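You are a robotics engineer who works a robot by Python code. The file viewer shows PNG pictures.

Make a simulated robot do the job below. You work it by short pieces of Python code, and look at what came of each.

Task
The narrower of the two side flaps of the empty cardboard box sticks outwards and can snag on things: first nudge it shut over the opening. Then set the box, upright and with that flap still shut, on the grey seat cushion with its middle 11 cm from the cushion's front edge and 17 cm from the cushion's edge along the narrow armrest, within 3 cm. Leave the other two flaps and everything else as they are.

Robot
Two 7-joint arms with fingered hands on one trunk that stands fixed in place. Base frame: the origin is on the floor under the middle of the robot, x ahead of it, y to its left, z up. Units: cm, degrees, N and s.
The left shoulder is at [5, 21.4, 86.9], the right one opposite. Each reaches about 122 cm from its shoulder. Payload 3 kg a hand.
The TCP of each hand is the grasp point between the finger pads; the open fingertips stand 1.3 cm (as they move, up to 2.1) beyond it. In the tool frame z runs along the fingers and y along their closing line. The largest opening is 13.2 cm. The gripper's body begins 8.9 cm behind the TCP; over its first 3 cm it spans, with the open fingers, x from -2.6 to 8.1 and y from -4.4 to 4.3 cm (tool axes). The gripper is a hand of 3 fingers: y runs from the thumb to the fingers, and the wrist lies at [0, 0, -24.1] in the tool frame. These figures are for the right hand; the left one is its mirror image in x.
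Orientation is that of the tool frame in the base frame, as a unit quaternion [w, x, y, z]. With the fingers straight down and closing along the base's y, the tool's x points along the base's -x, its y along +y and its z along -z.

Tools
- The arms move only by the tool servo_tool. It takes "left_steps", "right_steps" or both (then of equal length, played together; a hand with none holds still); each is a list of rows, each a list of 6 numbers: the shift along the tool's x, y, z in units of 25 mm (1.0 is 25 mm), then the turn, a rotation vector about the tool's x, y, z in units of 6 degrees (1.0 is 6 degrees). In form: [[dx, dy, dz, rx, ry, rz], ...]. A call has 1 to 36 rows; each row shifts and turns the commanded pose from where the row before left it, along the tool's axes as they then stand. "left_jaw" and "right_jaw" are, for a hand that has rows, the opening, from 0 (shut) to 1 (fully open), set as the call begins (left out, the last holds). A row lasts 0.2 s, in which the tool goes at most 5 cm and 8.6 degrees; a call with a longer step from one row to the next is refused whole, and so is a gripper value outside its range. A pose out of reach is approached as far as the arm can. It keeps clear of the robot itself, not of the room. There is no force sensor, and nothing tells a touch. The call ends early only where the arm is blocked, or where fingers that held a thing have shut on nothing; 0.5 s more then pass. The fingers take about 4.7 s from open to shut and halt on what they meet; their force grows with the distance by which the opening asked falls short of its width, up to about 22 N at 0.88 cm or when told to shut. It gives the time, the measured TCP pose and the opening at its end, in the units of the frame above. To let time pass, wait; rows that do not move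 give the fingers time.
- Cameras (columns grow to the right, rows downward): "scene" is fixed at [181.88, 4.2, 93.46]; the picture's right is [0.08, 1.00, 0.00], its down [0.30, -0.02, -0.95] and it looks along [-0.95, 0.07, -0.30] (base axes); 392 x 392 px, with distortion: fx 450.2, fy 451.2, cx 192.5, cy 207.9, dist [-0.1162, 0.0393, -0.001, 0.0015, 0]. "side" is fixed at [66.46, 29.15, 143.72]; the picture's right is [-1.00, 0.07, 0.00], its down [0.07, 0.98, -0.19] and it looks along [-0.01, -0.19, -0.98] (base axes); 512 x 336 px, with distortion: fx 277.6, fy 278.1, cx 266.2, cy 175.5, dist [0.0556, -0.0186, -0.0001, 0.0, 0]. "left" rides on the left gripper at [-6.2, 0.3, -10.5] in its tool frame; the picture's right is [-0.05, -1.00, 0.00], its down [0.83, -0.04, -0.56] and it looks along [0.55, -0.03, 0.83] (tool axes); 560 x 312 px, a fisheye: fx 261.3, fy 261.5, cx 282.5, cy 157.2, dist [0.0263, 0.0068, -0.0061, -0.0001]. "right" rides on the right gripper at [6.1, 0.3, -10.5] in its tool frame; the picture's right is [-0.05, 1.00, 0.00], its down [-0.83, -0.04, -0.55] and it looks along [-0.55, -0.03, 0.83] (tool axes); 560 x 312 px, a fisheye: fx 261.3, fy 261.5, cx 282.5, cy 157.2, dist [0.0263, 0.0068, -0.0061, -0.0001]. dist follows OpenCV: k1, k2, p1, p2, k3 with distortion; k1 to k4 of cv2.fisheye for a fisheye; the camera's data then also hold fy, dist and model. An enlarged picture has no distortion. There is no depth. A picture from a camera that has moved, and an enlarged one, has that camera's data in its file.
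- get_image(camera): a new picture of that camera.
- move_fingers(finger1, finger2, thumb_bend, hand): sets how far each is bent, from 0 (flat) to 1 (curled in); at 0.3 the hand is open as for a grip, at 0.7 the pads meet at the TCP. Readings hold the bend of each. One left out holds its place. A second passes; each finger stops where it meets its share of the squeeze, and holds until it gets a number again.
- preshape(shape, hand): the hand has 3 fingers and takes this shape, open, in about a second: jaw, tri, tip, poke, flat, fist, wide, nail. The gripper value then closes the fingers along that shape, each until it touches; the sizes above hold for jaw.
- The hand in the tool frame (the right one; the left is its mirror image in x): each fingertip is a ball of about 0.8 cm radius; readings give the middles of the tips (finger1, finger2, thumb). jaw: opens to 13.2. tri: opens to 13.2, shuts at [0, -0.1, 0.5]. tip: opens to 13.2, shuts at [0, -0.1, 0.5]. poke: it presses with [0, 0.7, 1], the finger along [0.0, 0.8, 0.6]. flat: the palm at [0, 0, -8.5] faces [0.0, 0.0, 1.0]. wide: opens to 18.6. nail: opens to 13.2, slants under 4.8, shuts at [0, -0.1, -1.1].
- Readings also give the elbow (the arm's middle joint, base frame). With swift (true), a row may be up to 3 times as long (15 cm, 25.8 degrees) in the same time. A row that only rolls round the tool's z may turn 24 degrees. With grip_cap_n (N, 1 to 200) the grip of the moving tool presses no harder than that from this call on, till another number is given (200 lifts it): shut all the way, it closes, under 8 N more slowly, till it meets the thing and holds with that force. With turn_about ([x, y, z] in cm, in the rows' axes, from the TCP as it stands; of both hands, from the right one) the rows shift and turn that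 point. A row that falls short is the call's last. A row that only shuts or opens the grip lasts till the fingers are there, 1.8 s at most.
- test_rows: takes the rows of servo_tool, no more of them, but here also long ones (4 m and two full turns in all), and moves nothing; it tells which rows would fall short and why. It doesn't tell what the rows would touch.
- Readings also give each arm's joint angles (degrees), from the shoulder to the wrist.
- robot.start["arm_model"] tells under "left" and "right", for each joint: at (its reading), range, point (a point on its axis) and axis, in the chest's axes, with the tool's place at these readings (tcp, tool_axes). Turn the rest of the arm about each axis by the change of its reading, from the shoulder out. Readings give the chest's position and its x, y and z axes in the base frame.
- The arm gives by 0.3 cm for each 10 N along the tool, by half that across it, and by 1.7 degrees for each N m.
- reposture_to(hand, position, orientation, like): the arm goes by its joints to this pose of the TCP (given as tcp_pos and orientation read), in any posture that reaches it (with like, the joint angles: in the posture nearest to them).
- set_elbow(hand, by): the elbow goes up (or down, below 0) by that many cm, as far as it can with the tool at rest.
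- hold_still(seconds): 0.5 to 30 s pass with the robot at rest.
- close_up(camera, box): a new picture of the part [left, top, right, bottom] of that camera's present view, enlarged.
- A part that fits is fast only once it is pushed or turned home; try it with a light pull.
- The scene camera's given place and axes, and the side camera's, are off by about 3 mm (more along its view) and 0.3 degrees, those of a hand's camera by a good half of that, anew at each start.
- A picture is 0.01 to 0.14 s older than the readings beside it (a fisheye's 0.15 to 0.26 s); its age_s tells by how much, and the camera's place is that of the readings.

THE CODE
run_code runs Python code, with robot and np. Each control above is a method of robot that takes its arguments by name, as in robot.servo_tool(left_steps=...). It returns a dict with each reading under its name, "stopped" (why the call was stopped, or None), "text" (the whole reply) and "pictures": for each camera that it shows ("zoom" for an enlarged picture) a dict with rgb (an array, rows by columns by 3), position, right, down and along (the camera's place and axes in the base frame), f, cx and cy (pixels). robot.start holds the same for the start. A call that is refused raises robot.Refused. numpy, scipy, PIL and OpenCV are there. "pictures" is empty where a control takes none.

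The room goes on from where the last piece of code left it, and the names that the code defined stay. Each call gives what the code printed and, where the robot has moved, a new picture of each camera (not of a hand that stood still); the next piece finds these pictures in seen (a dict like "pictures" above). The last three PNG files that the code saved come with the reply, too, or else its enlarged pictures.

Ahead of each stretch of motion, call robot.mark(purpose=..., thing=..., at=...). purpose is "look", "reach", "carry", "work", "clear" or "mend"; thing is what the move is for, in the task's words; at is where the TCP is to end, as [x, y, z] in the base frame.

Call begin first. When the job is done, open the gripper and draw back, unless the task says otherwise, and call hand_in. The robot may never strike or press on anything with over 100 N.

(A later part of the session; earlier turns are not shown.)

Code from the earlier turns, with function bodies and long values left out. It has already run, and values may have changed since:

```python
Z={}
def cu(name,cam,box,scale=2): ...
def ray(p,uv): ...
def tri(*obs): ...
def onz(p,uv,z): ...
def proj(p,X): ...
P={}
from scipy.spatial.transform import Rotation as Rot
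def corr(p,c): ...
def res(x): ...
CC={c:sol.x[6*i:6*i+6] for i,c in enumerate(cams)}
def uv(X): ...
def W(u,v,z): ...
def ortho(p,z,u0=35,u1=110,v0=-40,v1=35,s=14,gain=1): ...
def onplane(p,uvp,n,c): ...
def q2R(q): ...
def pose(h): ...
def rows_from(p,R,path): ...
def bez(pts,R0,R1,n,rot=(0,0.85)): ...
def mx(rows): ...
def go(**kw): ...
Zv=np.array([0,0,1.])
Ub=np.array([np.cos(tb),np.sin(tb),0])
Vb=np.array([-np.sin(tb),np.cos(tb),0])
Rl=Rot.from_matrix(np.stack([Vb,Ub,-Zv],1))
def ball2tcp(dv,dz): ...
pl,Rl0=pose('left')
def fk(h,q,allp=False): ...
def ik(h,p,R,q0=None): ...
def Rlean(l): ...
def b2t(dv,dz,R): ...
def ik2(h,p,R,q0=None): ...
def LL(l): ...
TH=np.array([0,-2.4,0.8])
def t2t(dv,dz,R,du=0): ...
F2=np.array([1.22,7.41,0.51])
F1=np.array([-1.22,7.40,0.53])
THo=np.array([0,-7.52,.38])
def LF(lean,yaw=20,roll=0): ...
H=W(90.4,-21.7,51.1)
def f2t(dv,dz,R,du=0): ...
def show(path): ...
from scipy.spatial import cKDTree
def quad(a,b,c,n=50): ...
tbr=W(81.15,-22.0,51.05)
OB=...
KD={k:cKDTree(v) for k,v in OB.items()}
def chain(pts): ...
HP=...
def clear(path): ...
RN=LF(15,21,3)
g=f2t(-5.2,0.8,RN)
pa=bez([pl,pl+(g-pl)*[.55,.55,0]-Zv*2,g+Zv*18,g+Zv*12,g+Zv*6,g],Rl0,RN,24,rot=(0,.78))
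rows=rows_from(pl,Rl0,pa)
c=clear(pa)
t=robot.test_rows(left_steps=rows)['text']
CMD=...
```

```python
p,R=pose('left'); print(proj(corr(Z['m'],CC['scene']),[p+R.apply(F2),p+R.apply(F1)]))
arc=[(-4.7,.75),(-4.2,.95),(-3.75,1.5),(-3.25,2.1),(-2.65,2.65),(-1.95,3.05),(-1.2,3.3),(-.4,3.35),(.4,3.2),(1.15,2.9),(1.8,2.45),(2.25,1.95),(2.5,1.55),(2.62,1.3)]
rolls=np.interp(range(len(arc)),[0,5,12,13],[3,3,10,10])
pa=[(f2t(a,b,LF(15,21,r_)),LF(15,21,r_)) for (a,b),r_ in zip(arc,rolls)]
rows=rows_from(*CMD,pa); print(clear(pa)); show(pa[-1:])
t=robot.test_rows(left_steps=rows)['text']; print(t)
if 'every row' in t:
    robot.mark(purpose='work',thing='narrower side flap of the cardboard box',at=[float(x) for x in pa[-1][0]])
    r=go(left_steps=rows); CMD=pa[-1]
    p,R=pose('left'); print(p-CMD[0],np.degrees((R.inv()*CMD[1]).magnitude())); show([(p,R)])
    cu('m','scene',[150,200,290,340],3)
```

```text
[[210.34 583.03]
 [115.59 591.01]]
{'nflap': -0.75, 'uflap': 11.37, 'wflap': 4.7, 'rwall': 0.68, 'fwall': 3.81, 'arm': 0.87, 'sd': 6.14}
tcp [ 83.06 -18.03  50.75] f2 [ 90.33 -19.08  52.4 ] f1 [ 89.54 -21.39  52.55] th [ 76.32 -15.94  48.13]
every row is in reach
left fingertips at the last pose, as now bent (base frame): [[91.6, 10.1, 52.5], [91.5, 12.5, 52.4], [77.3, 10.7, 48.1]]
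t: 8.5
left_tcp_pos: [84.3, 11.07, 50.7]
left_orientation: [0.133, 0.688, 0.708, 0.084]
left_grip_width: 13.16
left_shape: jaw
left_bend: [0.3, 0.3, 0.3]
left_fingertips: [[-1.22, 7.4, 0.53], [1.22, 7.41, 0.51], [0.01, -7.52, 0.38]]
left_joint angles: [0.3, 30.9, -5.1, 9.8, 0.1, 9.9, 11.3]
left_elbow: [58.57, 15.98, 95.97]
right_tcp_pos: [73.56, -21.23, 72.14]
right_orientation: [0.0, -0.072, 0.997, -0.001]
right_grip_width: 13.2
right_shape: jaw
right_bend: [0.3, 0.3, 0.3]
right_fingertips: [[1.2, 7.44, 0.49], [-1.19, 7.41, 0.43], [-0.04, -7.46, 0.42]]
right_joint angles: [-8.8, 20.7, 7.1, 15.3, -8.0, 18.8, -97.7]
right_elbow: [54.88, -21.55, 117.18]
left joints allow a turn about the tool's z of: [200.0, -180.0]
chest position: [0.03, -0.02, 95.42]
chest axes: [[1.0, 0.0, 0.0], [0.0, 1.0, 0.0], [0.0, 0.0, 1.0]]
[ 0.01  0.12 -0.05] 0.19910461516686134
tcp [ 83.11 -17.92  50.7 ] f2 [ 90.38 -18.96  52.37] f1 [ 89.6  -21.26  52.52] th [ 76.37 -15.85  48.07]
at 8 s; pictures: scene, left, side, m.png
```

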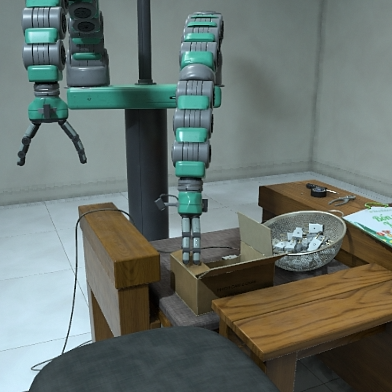

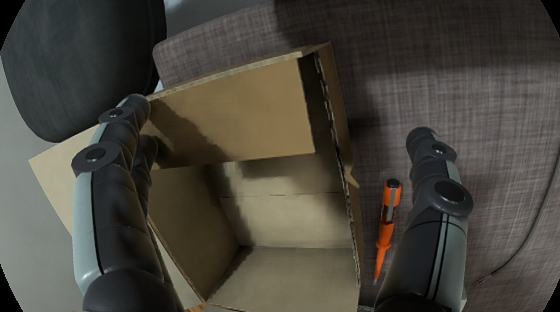

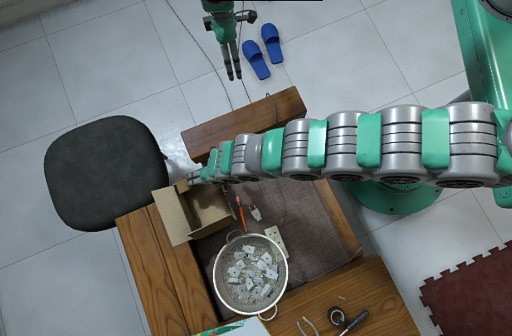

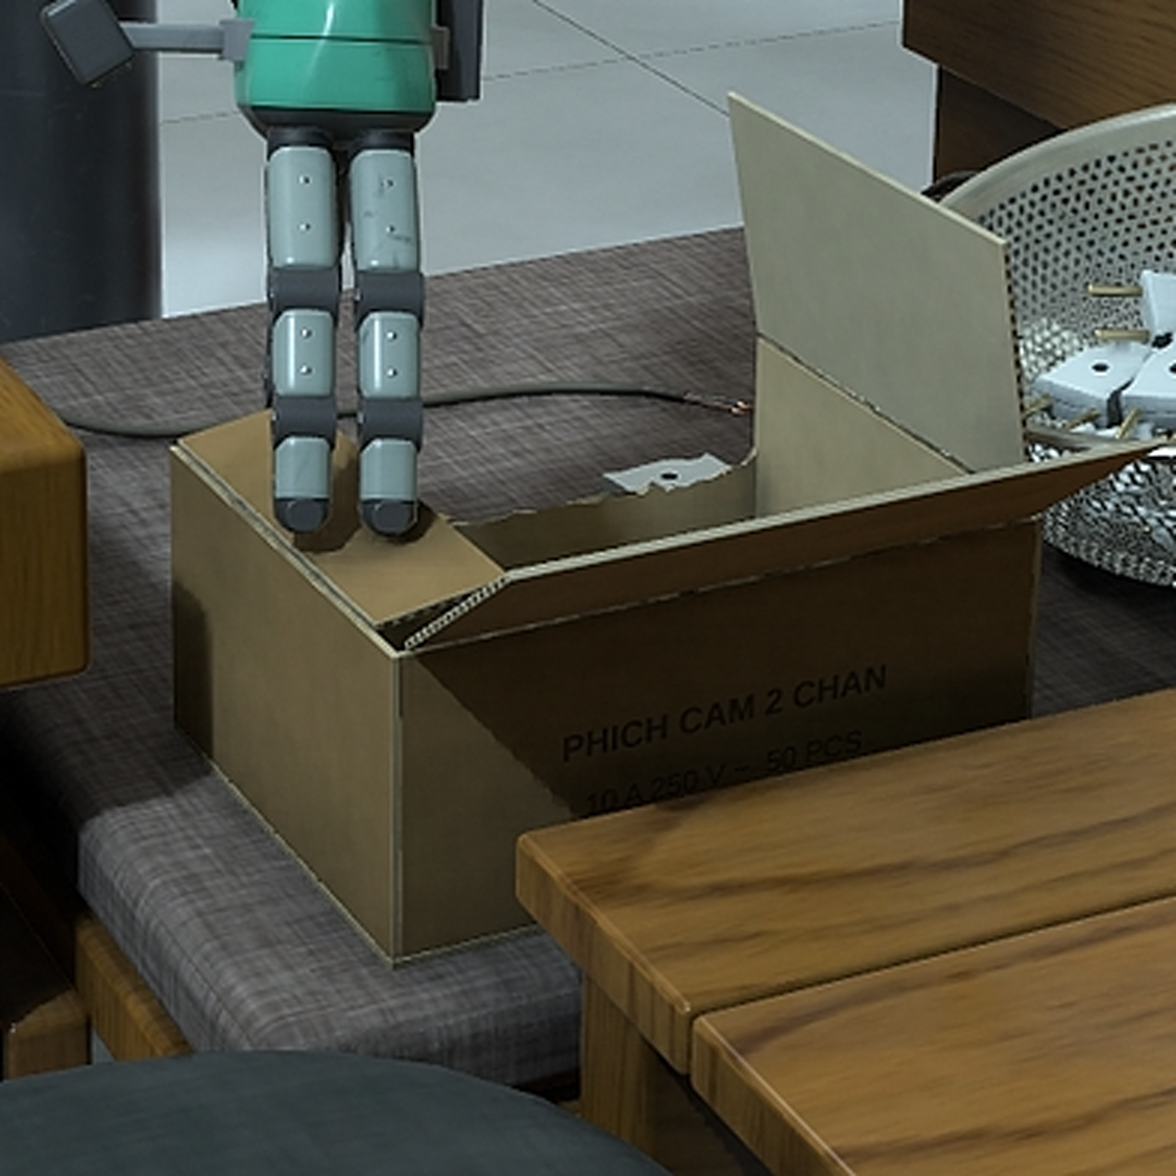

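```python
m=corr(Z['m'],CC['scene'])
cf=P['nf_tip_front']@Ub; cb=P['nf_tip_back']@Ub
for c,a,b in ((cf,(378,626),(503,578)),(cb,(180,438),(268,410))):
    A=onplane(m,a,Ub,c);B=onplane(m,b,Ub,c); print(uv(A),uv(B),np.degrees(np.arctan2((B-A)[2],(B-A)@Vb)))
print(proj(m,[p+R.apply(F2),p+R.apply(F1)]))
cu('n','scene',[165,235,225,295],3)
cu('o','left',[120,20,440,312],2)
```

```text
[ 94.5  -21.49  51.26] [ 94.4  -17.91  51.87] 9.540835450168846
[ 81.54 -21.8   51.42] [ 81.47 -19.06  51.78] 7.434297643262054
[[400.94 508.19]
 [309.61 506.39]]
at 8 s; pictures: n.png, o.png
```

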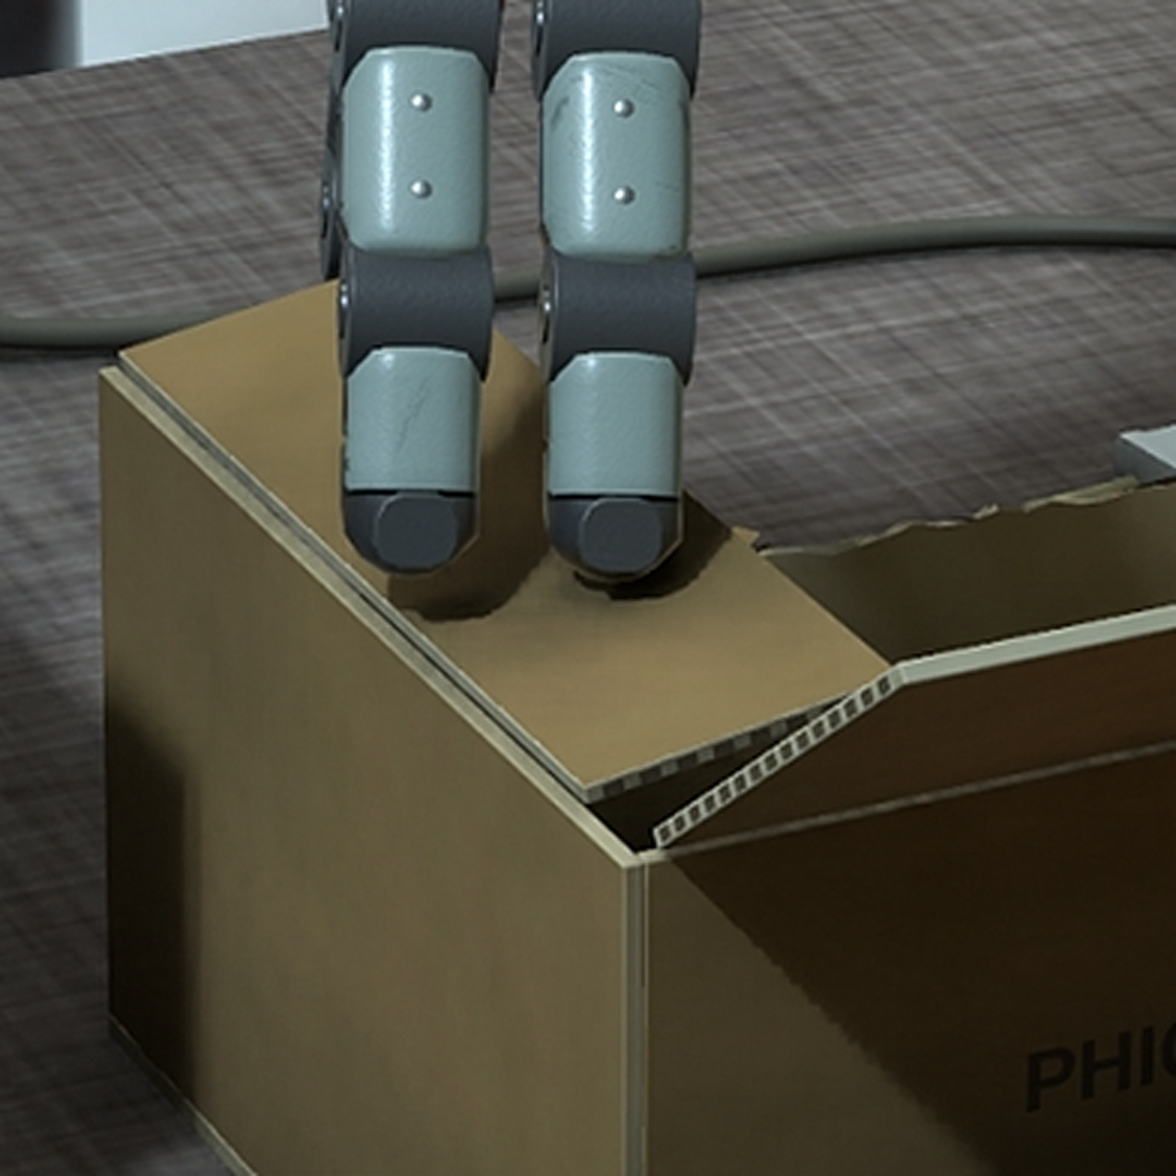

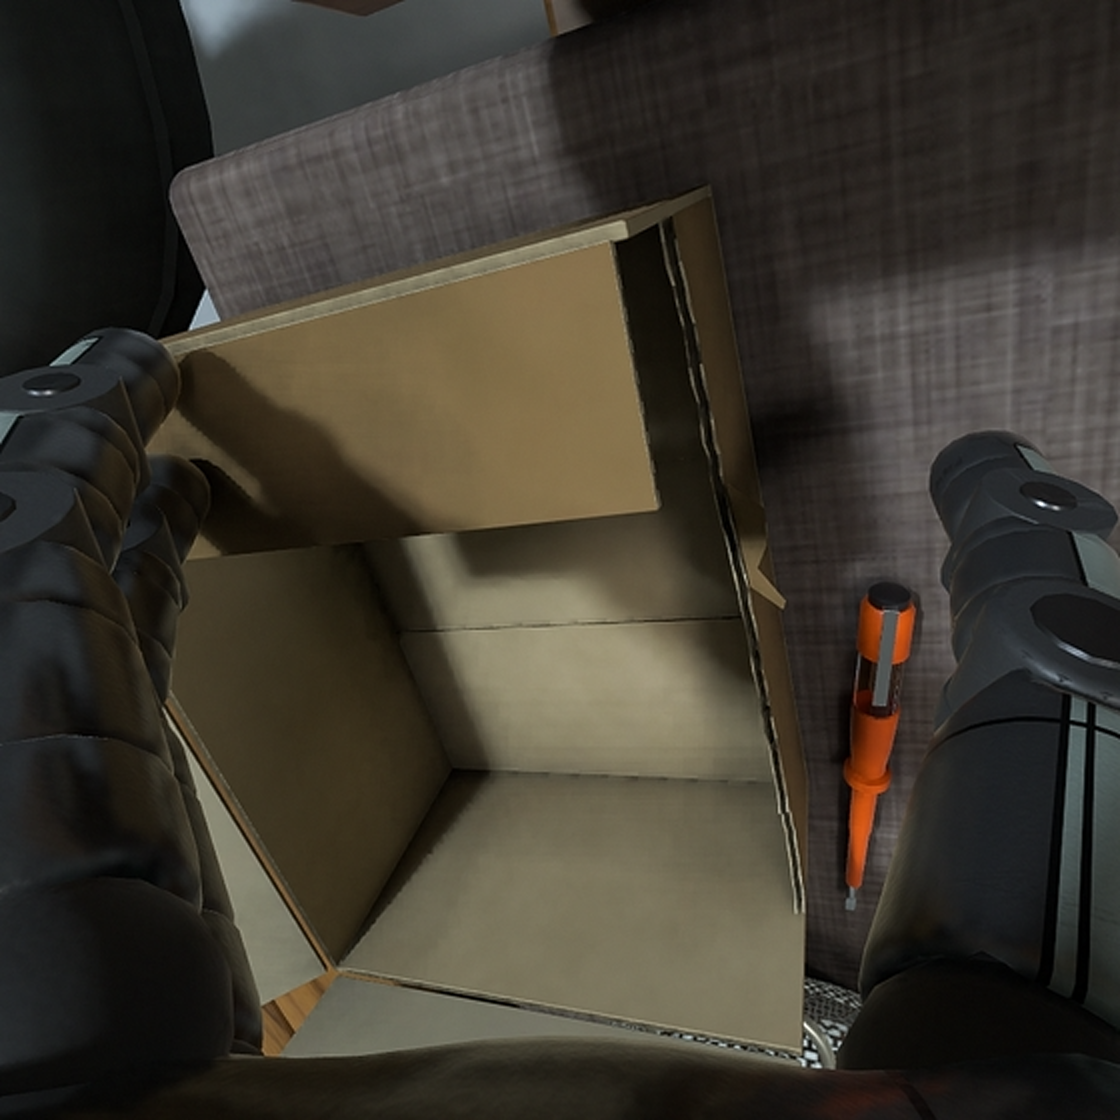

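```python
R10=LF(15,21,10)
pa=[(f2t(2.7,1.0,R10),R10),(f2t(2.75,.84,R10),R10),(f2t(2.75,.84,R10),R10)]
robot.mark(purpose='work',thing='narrower side flap of the cardboard box',at=[float(x) for x in pa[-1][0]])
r=go(left_steps=rows_from(*CMD,pa)); CMD=pa[-1]; show([pose('left')])
cu('n1','scene',[165,235,225,295],3)
pa=[(f2t(2.85,1.3,R10),R10),(f2t(3.3,1.9,LF(15,21,9)),LF(15,21,9)),(f2t(4.2,2.2,LF(14,20,8)),LF(14,20,8))]
robot.mark(purpose='clear',thing='narrower side flap of the cardboard box',at=[float(x) for x in pa[-1][0]])
r=go(left_steps=rows_from(*CMD,pa)); CMD=pa[-1]; show([pose('left')])
cu('n2','scene',[165,235,225,295],3)
```

```text
t: 9.5
left_tcp_pos: [84.44, 11.25, 50.28]
left_orientation: [0.133, 0.688, 0.708, 0.085]
left_grip_width: 13.16
left_shape: jaw
left_bend: [0.3, 0.29, 0.3]
left_fingertips: [[-1.22, 7.4, 0.53], [1.25, 7.47, 0.51], [0.01, -7.52, 0.38]]
left_joint angles: [0.3, 31.1, -5.0, 9.7, 0.0, 9.9, 11.2]
left_elbow: [58.52, 15.85, 95.01]
right_tcp_pos: [73.56, -21.23, 72.14]
right_orientation: [0.0, -0.072, 0.997, -0.001]
right_grip_width: 13.2
right_shape: jaw
right_bend: [0.3, 0.3, 0.3]
right_fingertips: [[1.2, 7.44, 0.49], [-1.19, 7.41, 0.43], [-0.04, -7.46, 0.42]]
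right_joint angles: [-8.8, 20.7, 7.1, 15.3, -8.0, 18.8, -97.7]
right_elbow: [54.88, -21.55, 117.18]
left joints allow a turn about the tool's z of: [200.0, -180.0]
chest position: [0.03, -0.02, 95.42]
chest axes: [[1.0, 0.0, 0.0], [0.0, 1.0, 0.0], [0.0, 0.0, 1.0]]
tcp [ 83.31 -17.8   50.28] f2 [ 90.57 -18.83  51.96] f1 [ 89.79 -21.14  52.11] th [ 76.57 -15.73  47.64]
t: 10.6
left_tcp_pos: [83.91, 12.45, 51.71]
left_orientation: [0.114, 0.685, 0.715, 0.083]
left_grip_width: 13.16
left_shape: jaw
left_bend: [0.3, 0.3, 0.3]
left_fingertips: [[-1.22, 7.4, 0.53], [1.24, 7.38, 0.45], [0.01, -7.52, 0.38]]
left_joint angles: [-0.1, 30.4, -4.4, 10.0, -1.0, 10.8, 11.9]
left_elbow: [58.93, 16.34, 97.11]
right_tcp_pos: [73.56, -21.23, 72.15]
right_orientation: [0.0, -0.072, 0.997, -0.001]
right_grip_width: 13.2
right_shape: jaw
right_bend: [0.3, 0.3, 0.3]
right_fingertips: [[1.2, 7.44, 0.49], [-1.19, 7.41, 0.43], [-0.04, -7.46, 0.42]]
right_joint angles: [-8.8, 20.7, 7.2, 15.3, -8.0, 18.8, -97.7]
right_elbow: [54.89, -21.21, 117.4]
left joints allow a turn about the tool's z of: [200.0, -180.0]
chest position: [0.03, -0.02, 95.42]
chest axes: [[1.0, 0.0, 0.0], [0.0, 1.0, 0.0], [0.0, 0.0, 1.0]]
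tcp [ 83.21 -16.49  51.71] f2 [ 90.53 -17.45  53.2 ] f1 [ 89.79 -19.78  53.29] th [ 76.38 -14.45  49.28]
at 11 s; pictures: scene, left, side, n1.png, n2.png
```

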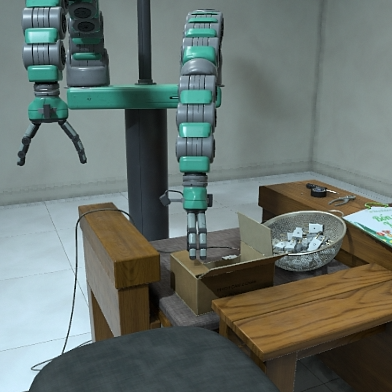

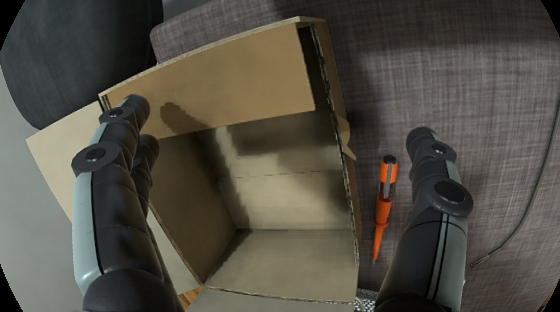

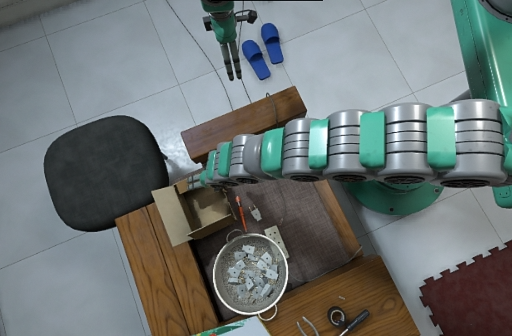

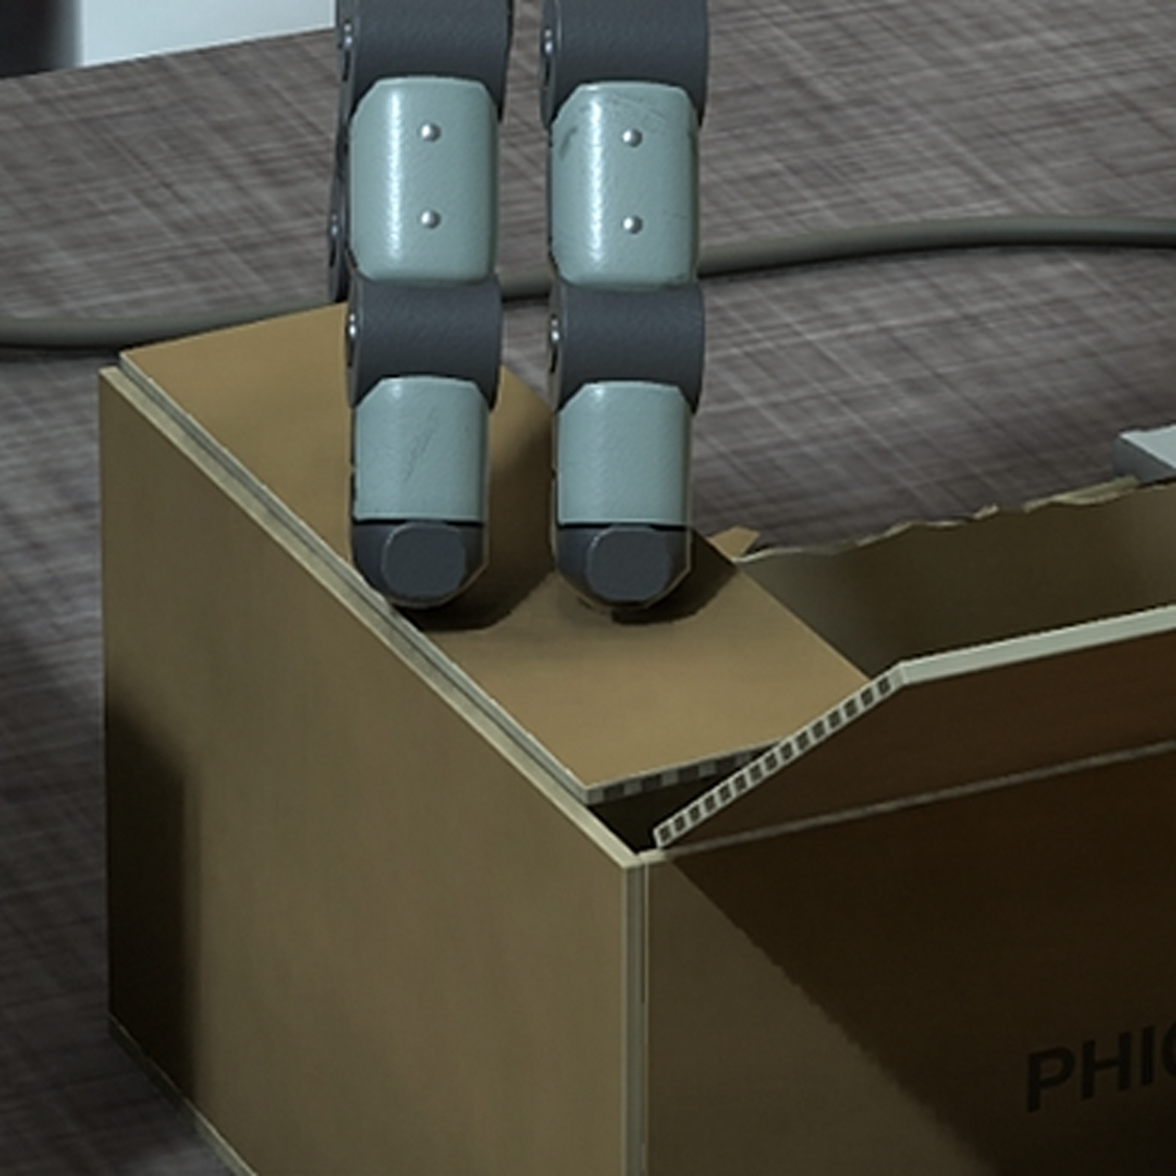

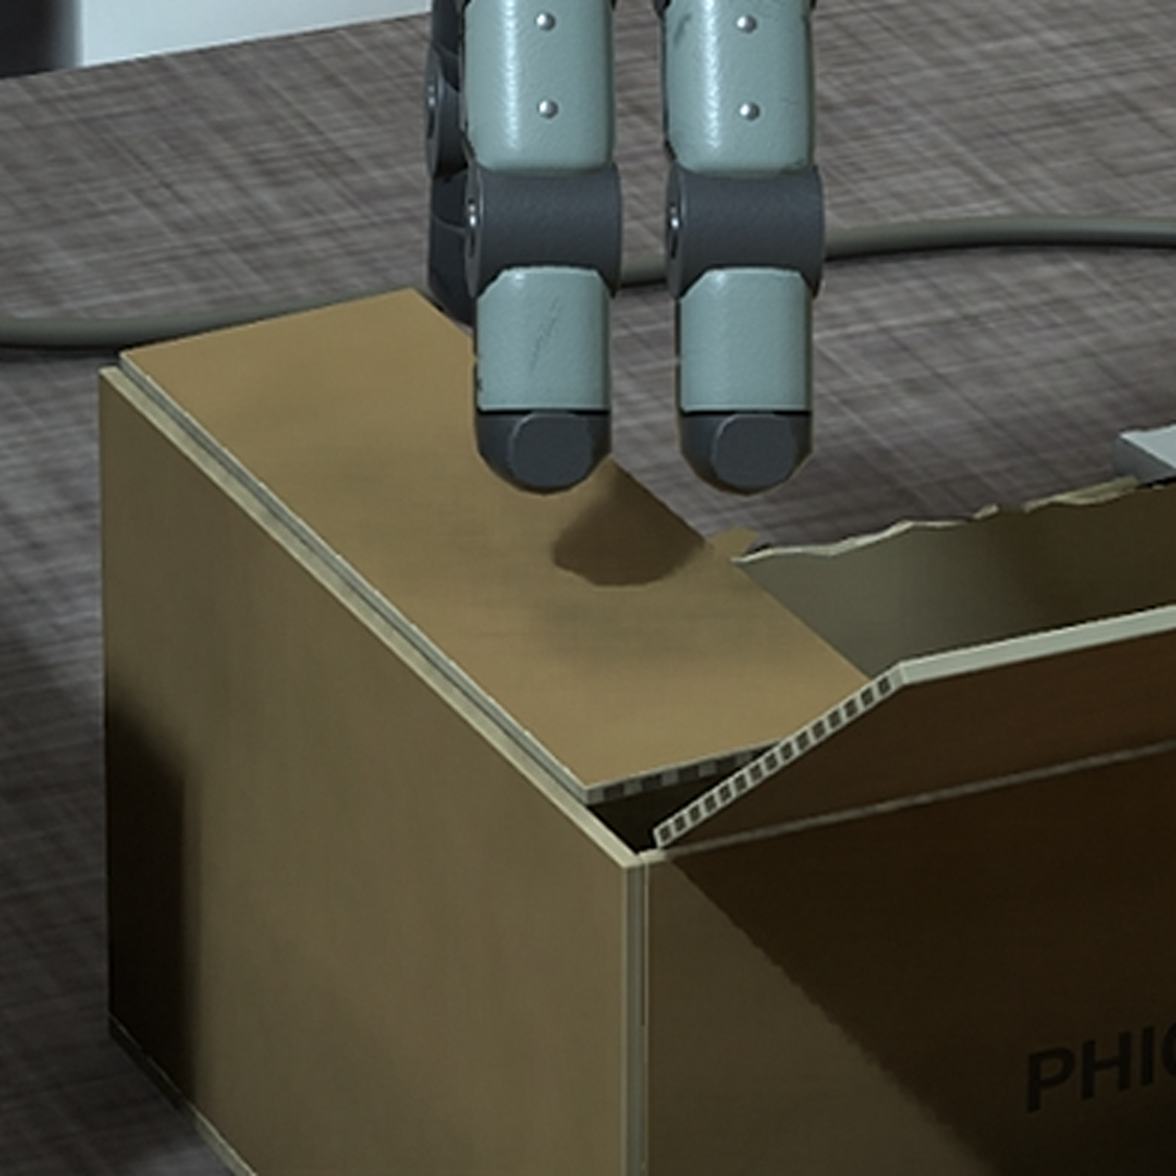

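```python
m=corr(Z['n2'],CC['scene']); angs=[]
for c,a,b in ((cf,(586,789),(780,740)),(cb,(120,354),(414,290))):
    A=onplane(m,a,Ub,c);B=onplane(m,b,Ub,c); angs.append(np.degrees(np.arctan2((B-A)[2],(B-A)@Vb))); print(uv(A),uv(B),angs[-1])
o=Z['o']
print('wall bottom',uv(onz(o,(709,186),42.2)),uv(onz(o,(806,775),42.2)),'top',uv(onz(o,(800,912),47.3)),uv(onz(o,(765,700),46.85)),'scrap',uv(onz(o,(785,603),47)),'sd',uv(onz(o,(890,590),43)))
if abs(np.mean(angs))<4:
    g=W(81.1,-11.7,46.2); p=CMD[0]
    pa=bez([p,p+Vb*3.5-Ub*1,g+Zv*4.5,g],CMD[1],Rl,18,rot=(0,.75))
    c=clear(pa); print(c)
    rows=rows_from(*CMD,pa); t=robot.test_rows(left_steps=rows)['text']; print(t)
    if 'every row' in t:
        robot.mark(purpose='reach',thing='empty cardboard box',at=[float(x) for x in g])
        r=go(left_steps=rows,left_jaw=0.2); CMD=pa[-1]; print(uv(pose('left')[0]))
        cu('m','scene',[150,200,290,340],3); cu('o2','left',[160,40,400,280],2)
```

```text
[ 94.5  -21.52  51.28] [ 94.44 -19.16  51.37] 2.1709827134015827
[ 81.55 -21.83  51.34] [ 81.44 -17.92  51.46] 1.7450749085255421
wall bottom [ 81.43 -21.75  42.2 ] [81.03 -2.41 42.2 ] top [81.13 -2.22 47.3 ] [81.24 -9.74 46.85] scrap [ 80.42 -12.76  47.  ] sd [ 78.   -10.46  43.  ]
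{'nflap': 2.09, 'uflap': 6.08, 'wflap': 4.99, 'rwall': 2.22, 'fwall': 4.46, 'arm': 6.4, 'sd': 4.14}
every row is in reach
left fingertips at the last pose, as now bent (base frame): [[87.7, 17.9, 45.6], [86.8, 20.1, 45.6], [73.4, 13.6, 45.7]]
t: 14.6
left_tcp_pos: [80.44, 16.27, 46.12]
left_orientation: [0.001, 0.563, 0.826, 0.0]
left_grip_width: 2.58
left_shape: jaw
left_bend: [0.62, 0.62, 0.62]
left_fingertips: [[-1.17, 2.06, 0.54], [1.2, 2.01, 0.52], [-0.07, -2.21, 0.33]]
left_joint angles: [-4.2, 36.2, 0.3, 1.2, 0.2, 22.2, 25.0]
left_elbow: [59.59, 17.55, 88.19]
right_tcp_pos: [73.56, -21.23, 72.14]
right_orientation: [0.0, -0.072, 0.997, -0.001]
right_grip_width: 13.2
right_shape: jaw
right_bend: [0.3, 0.3, 0.3]
right_fingertips: [[1.2, 7.44, 0.49], [-1.19, 7.41, 0.43], [-0.04, -7.46, 0.42]]
right_joint angles: [-8.8, 20.7, 7.1, 15.3, -8.0, 18.8, -97.7]
right_elbow: [54.67, -21.38, 117.2]
left joints allow a turn about the tool's z of: [200.0, -150.0]
chest position: [0.03, -0.02, 95.42]
chest axes: [[1.0, 0.0, 0.0], [0.0, 1.0, 0.0], [0.0, 0.0, 1.0]]
[ 81.23 -11.73  46.12]
at 15 s; pictures: scene, left, side, m.png, o2.png
```

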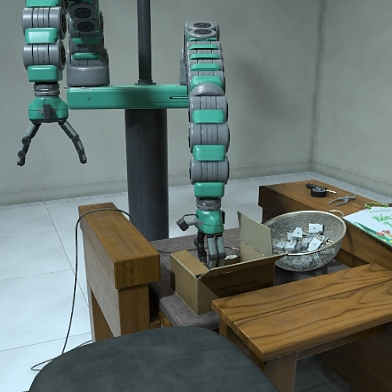

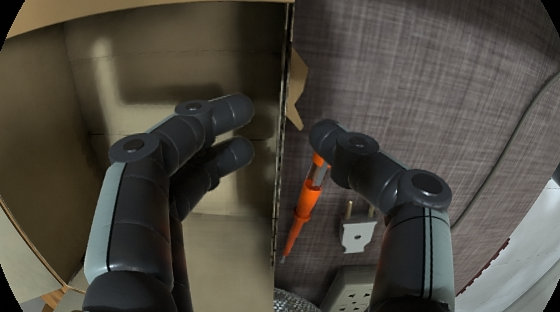

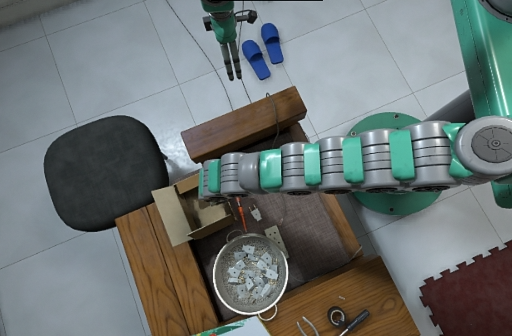

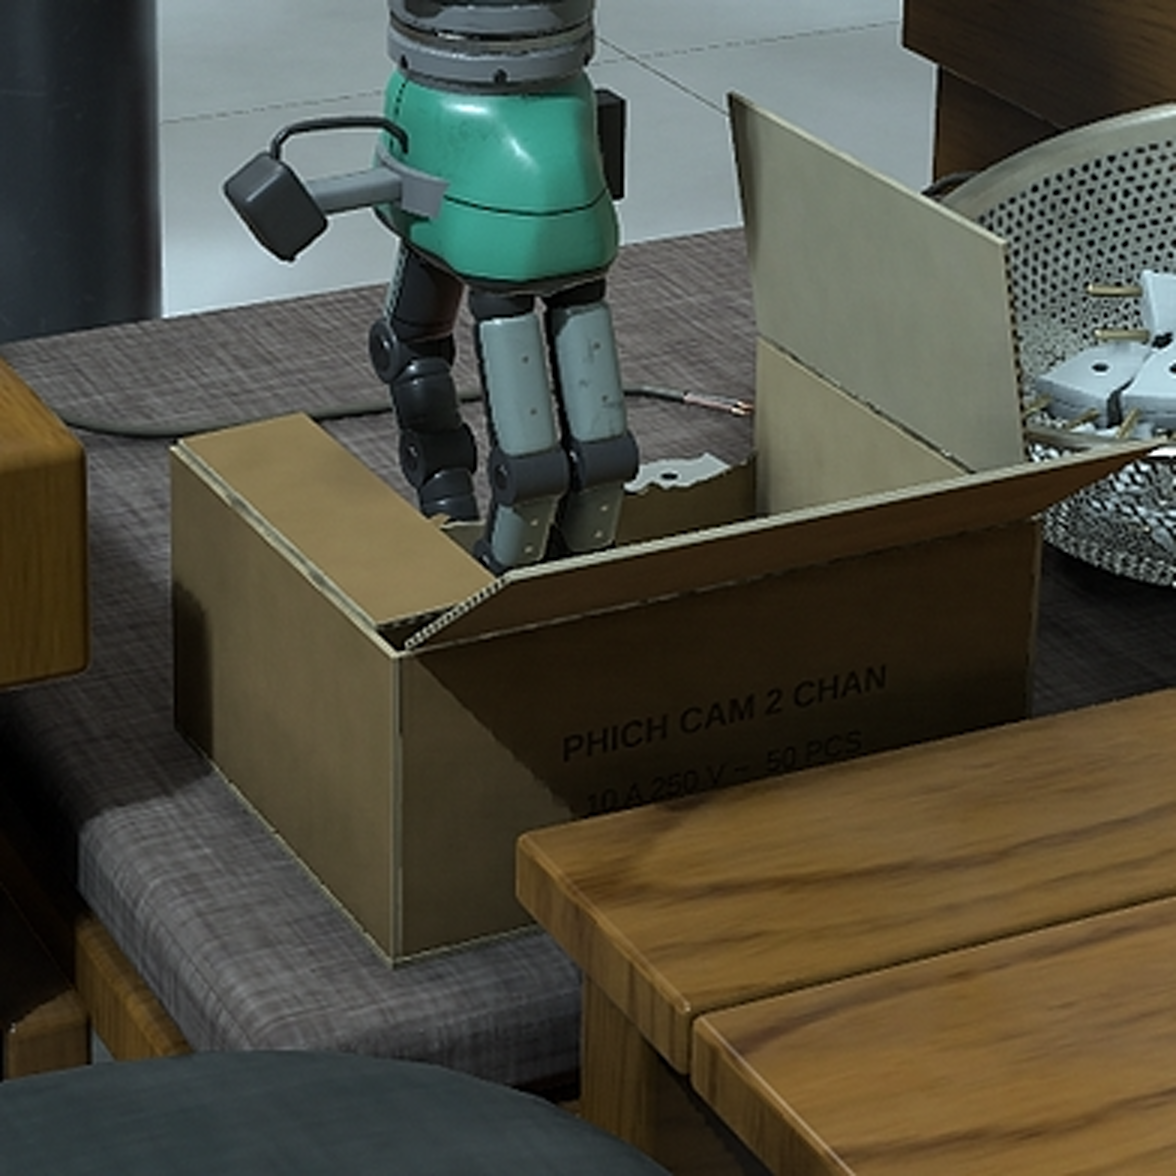

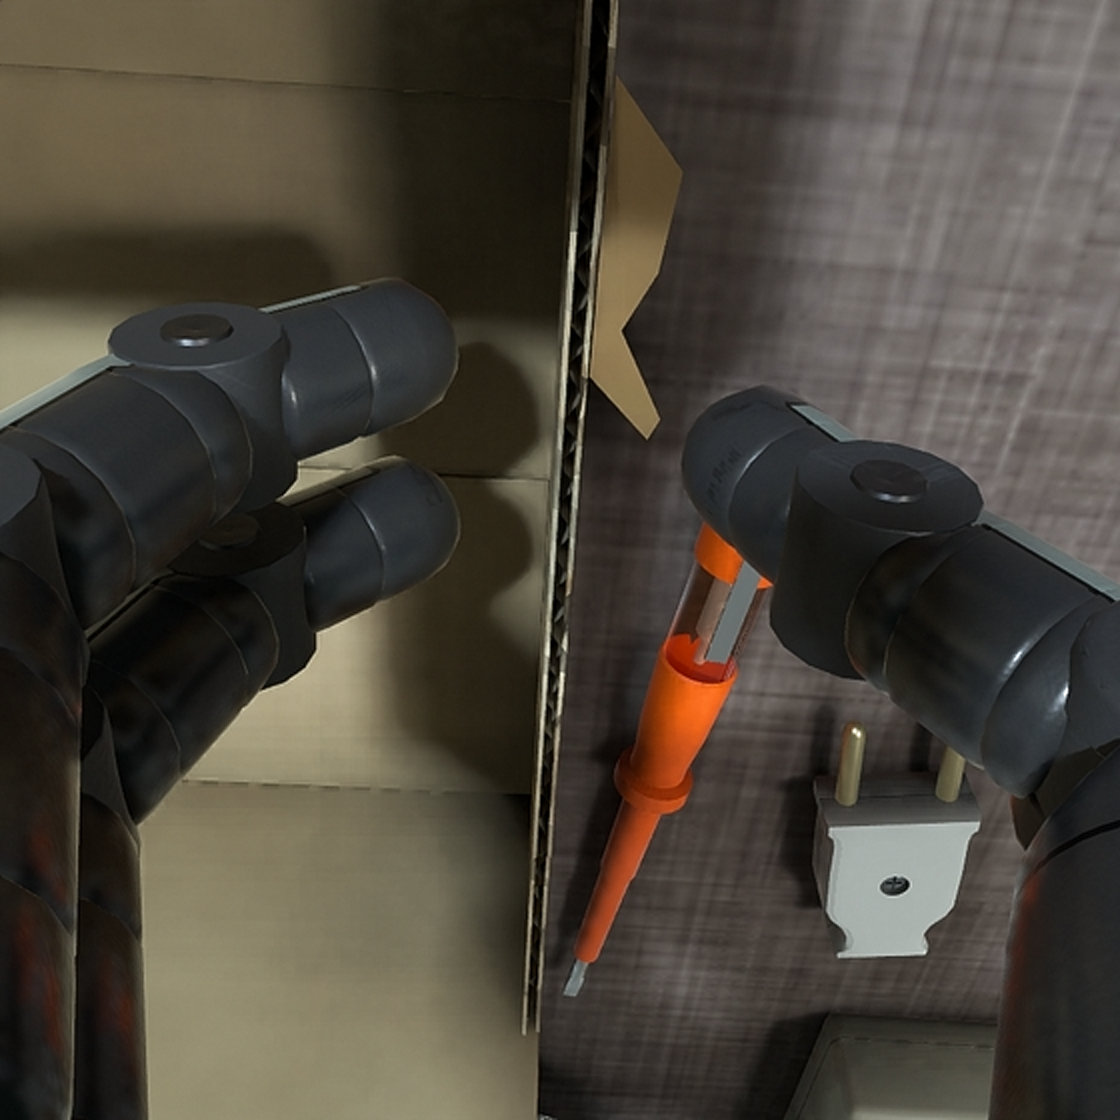

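```python
p,R=pose('left'); o=Z['o2']; xt=R.apply([1,0,0])
for n,px,x in (('f1 dip',(198,330),-2.1),('f1 ball',(395,345),-1.17),('th dip',(890,480),-1.05),('th ball',(752,458),-.07)):
    print(n,R.inv().apply(onplane(o,px,xt,p@xt+x)-p))
for px in ((590,150),(570,430),(555,600),(535,900)): print(R.inv().apply(onz(o,px,46.9)-p))
for z in (45.0,44.6,44.3):
    print(z,robot.test_rows(left_steps=rows_from(*CMD,[(W(81.1,-11.7,z),Rl)]))['text'])
```

```text
f1 dip [-2.1   3.57 -1.56]
f1 ball [-1.17  2.11  0.45]
th dip [-1.05 -2.93 -1.9 ]
th ball [-0.07 -2.04  0.21]
[-3.67  0.08 -0.77]
[-0.84  0.13 -0.78]
[ 1.38  0.19 -0.78]
[ 6.79  0.26 -0.79]
45.0 every row is in reach
left fingertips at the last pose, as now bent (base frame): [[82.7, 16.0, 44.4], [81.9, 18.2, 44.3], [78.3, 15.5, 44.5]]
44.6 every row is in reach
left fingertips at the last pose, as now bent (base frame): [[82.7, 16.0, 44.0], [81.9, 18.2, 43.9], [78.3, 15.5, 44.1]]
44.3 left hand would fall short: row 1 (row 1: joint 2 at its end (1 is at the shoulder); short by 0.3 cm and 0.0 degrees; another posture of the arm reaches the last pose)
left fingertips at the last pose, as now bent (base frame): [[82.7, 16.0, 43.7], [81.9, 18.2, 43.6], [78.3, 15.5, 43.8]]
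at 15 s; pictures: scene, side
```

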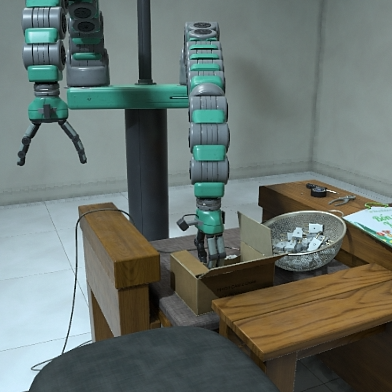

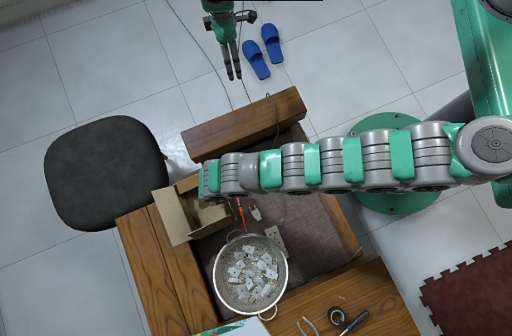

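```python
g=W(81.25,-11.7,45.15)
pa=bez([CMD[0],g],Rl,Rl,3)+[(g,Rl)]*4
robot.mark(purpose='reach',thing='empty cardboard box',at=[float(x) for x in g])
r=go(left_steps=rows_from(*CMD,pa),left_jaw=0); CMD=pa[-1]; print(uv(pose('left')[0])); GRASP=pose('left')
cu('m','scene',[150,200,290,340],3); cu('o2','left',[160,40,400,280],2)
```

```text
t: 16.2
left_tcp_pos: [80.53, 16.5, 45.11]
left_orientation: [0.001, 0.563, 0.826, 0.0]
left_grip_width: 0.11
left_shape: jaw
left_bend: [0.71, 0.71, 0.69]
left_fingertips: [[-1.3, 0.62, 0.45], [1.13, 0.54, 0.5], [-0.05, -0.84, 0.24]]
left_joint angles: [-4.2, 37.2, 0.3, 0.0, 0.2, 22.8, 25.1]
left_elbow: [58.85, 18.03, 86.61]
right_tcp_pos: [73.56, -21.23, 72.14]
right_orientation: [0.0, -0.072, 0.997, -0.001]
right_grip_width: 13.2
right_shape: jaw
right_bend: [0.3, 0.3, 0.3]
right_fingertips: [[1.2, 7.44, 0.49], [-1.19, 7.41, 0.43], [-0.04, -7.46, 0.42]]
right_joint angles: [-8.8, 20.7, 7.1, 15.3, -8.0, 18.8, -97.7]
right_elbow: [54.67, -21.38, 117.2]
left joints allow a turn about the tool's z of: [200.0, -150.0]
chest position: [0.03, -0.02, 95.42]
chest axes: [[1.0, 0.0, 0.0], [0.0, 1.0, 0.0], [0.0, 0.0, 1.0]]
[ 81.39 -11.54  45.11]
at 16 s; pictures: scene, left, side, m.png, o2.png
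```

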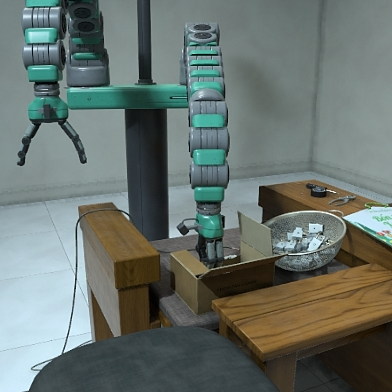

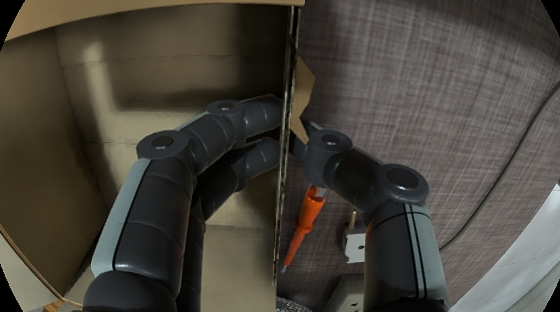

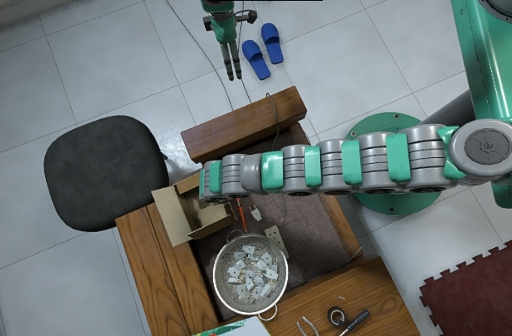

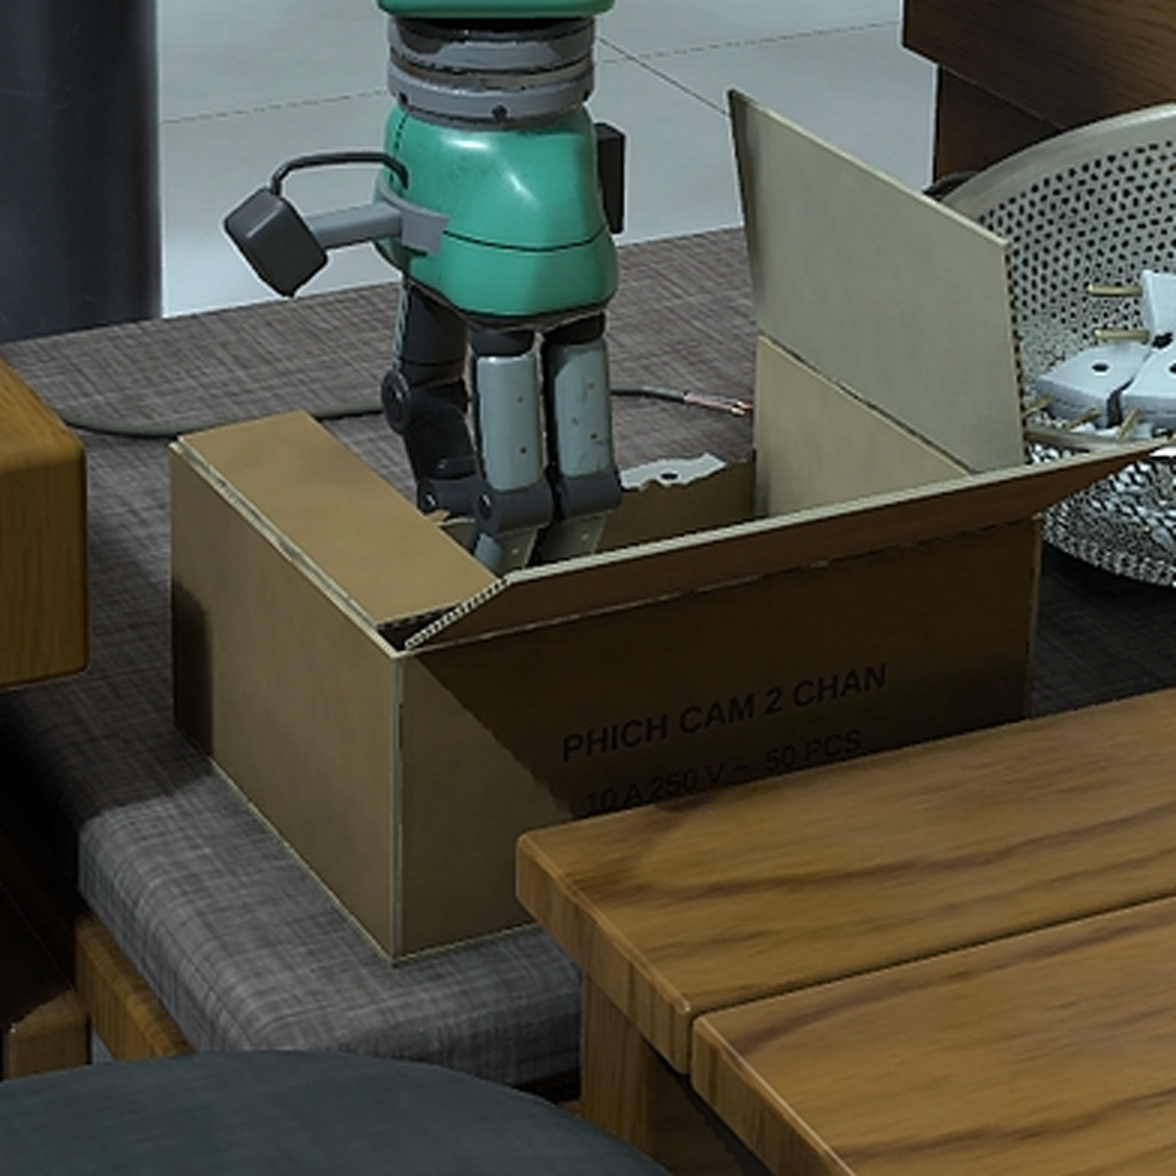

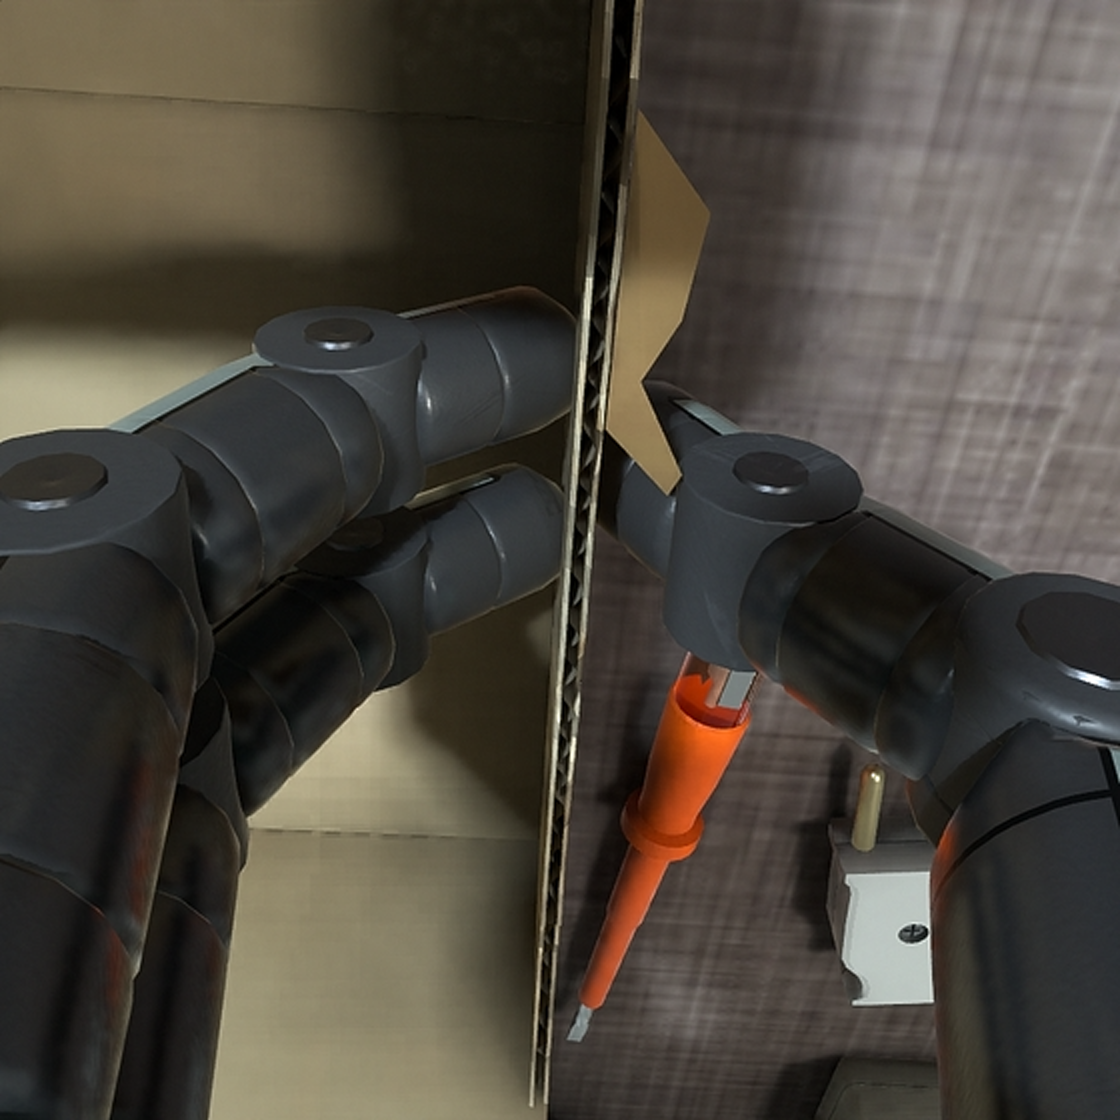

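```python
g=W(80.2,-12.0,52.2)
pa=bez([CMD[0],CMD[0]+Zv*5,g],Rl,Rl,7)
robot.mark(purpose='carry',thing='empty cardboard box',at=[float(x) for x in g])
r=go(left_steps=rows_from(*CMD,pa)); CMD=pa[-1]; print(uv(pose('left')[0]))
cu('m','scene',[150,180,300,330],3); cu('s','side',[130,140,260,260],2)
```

```text
t: 18.1
left_tcp_pos: [79.75, 15.86, 51.86]
left_orientation: [0.001, 0.563, 0.826, 0.0]
left_grip_width: 0.11
left_shape: jaw
left_bend: [0.71, 0.71, 0.69]
left_fingertips: [[-1.24, 0.7, 0.53], [1.13, 0.54, 0.5], [-0.02, -0.71, 0.35]]
left_joint angles: [-4.6, 32.0, 0.3, 5.7, 0.1, 20.3, 25.4]
left_elbow: [59.94, 17.42, 95.84]
right_tcp_pos: [73.57, -21.23, 72.15]
right_orientation: [0.0, -0.072, 0.997, -0.001]
right_grip_width: 13.2
right_shape: jaw
right_bend: [0.3, 0.3, 0.3]
right_fingertips: [[1.2, 7.44, 0.49], [-1.19, 7.41, 0.43], [-0.04, -7.46, 0.42]]
right_joint angles: [-8.8, 20.7, 7.1, 15.3, -8.0, 18.8, -97.7]
right_elbow: [54.67, -21.38, 117.2]
left joints allow a turn about the tool's z of: [200.0, -150.0]
chest position: [0.03, -0.02, 95.42]
chest axes: [[1.0, 0.0, 0.0], [0.0, 1.0, 0.0], [0.0, 0.0, 1.0]]
[ 80.44 -11.88  51.86]
at 18 s; pictures: scene, left, side, m.png, s.png
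```

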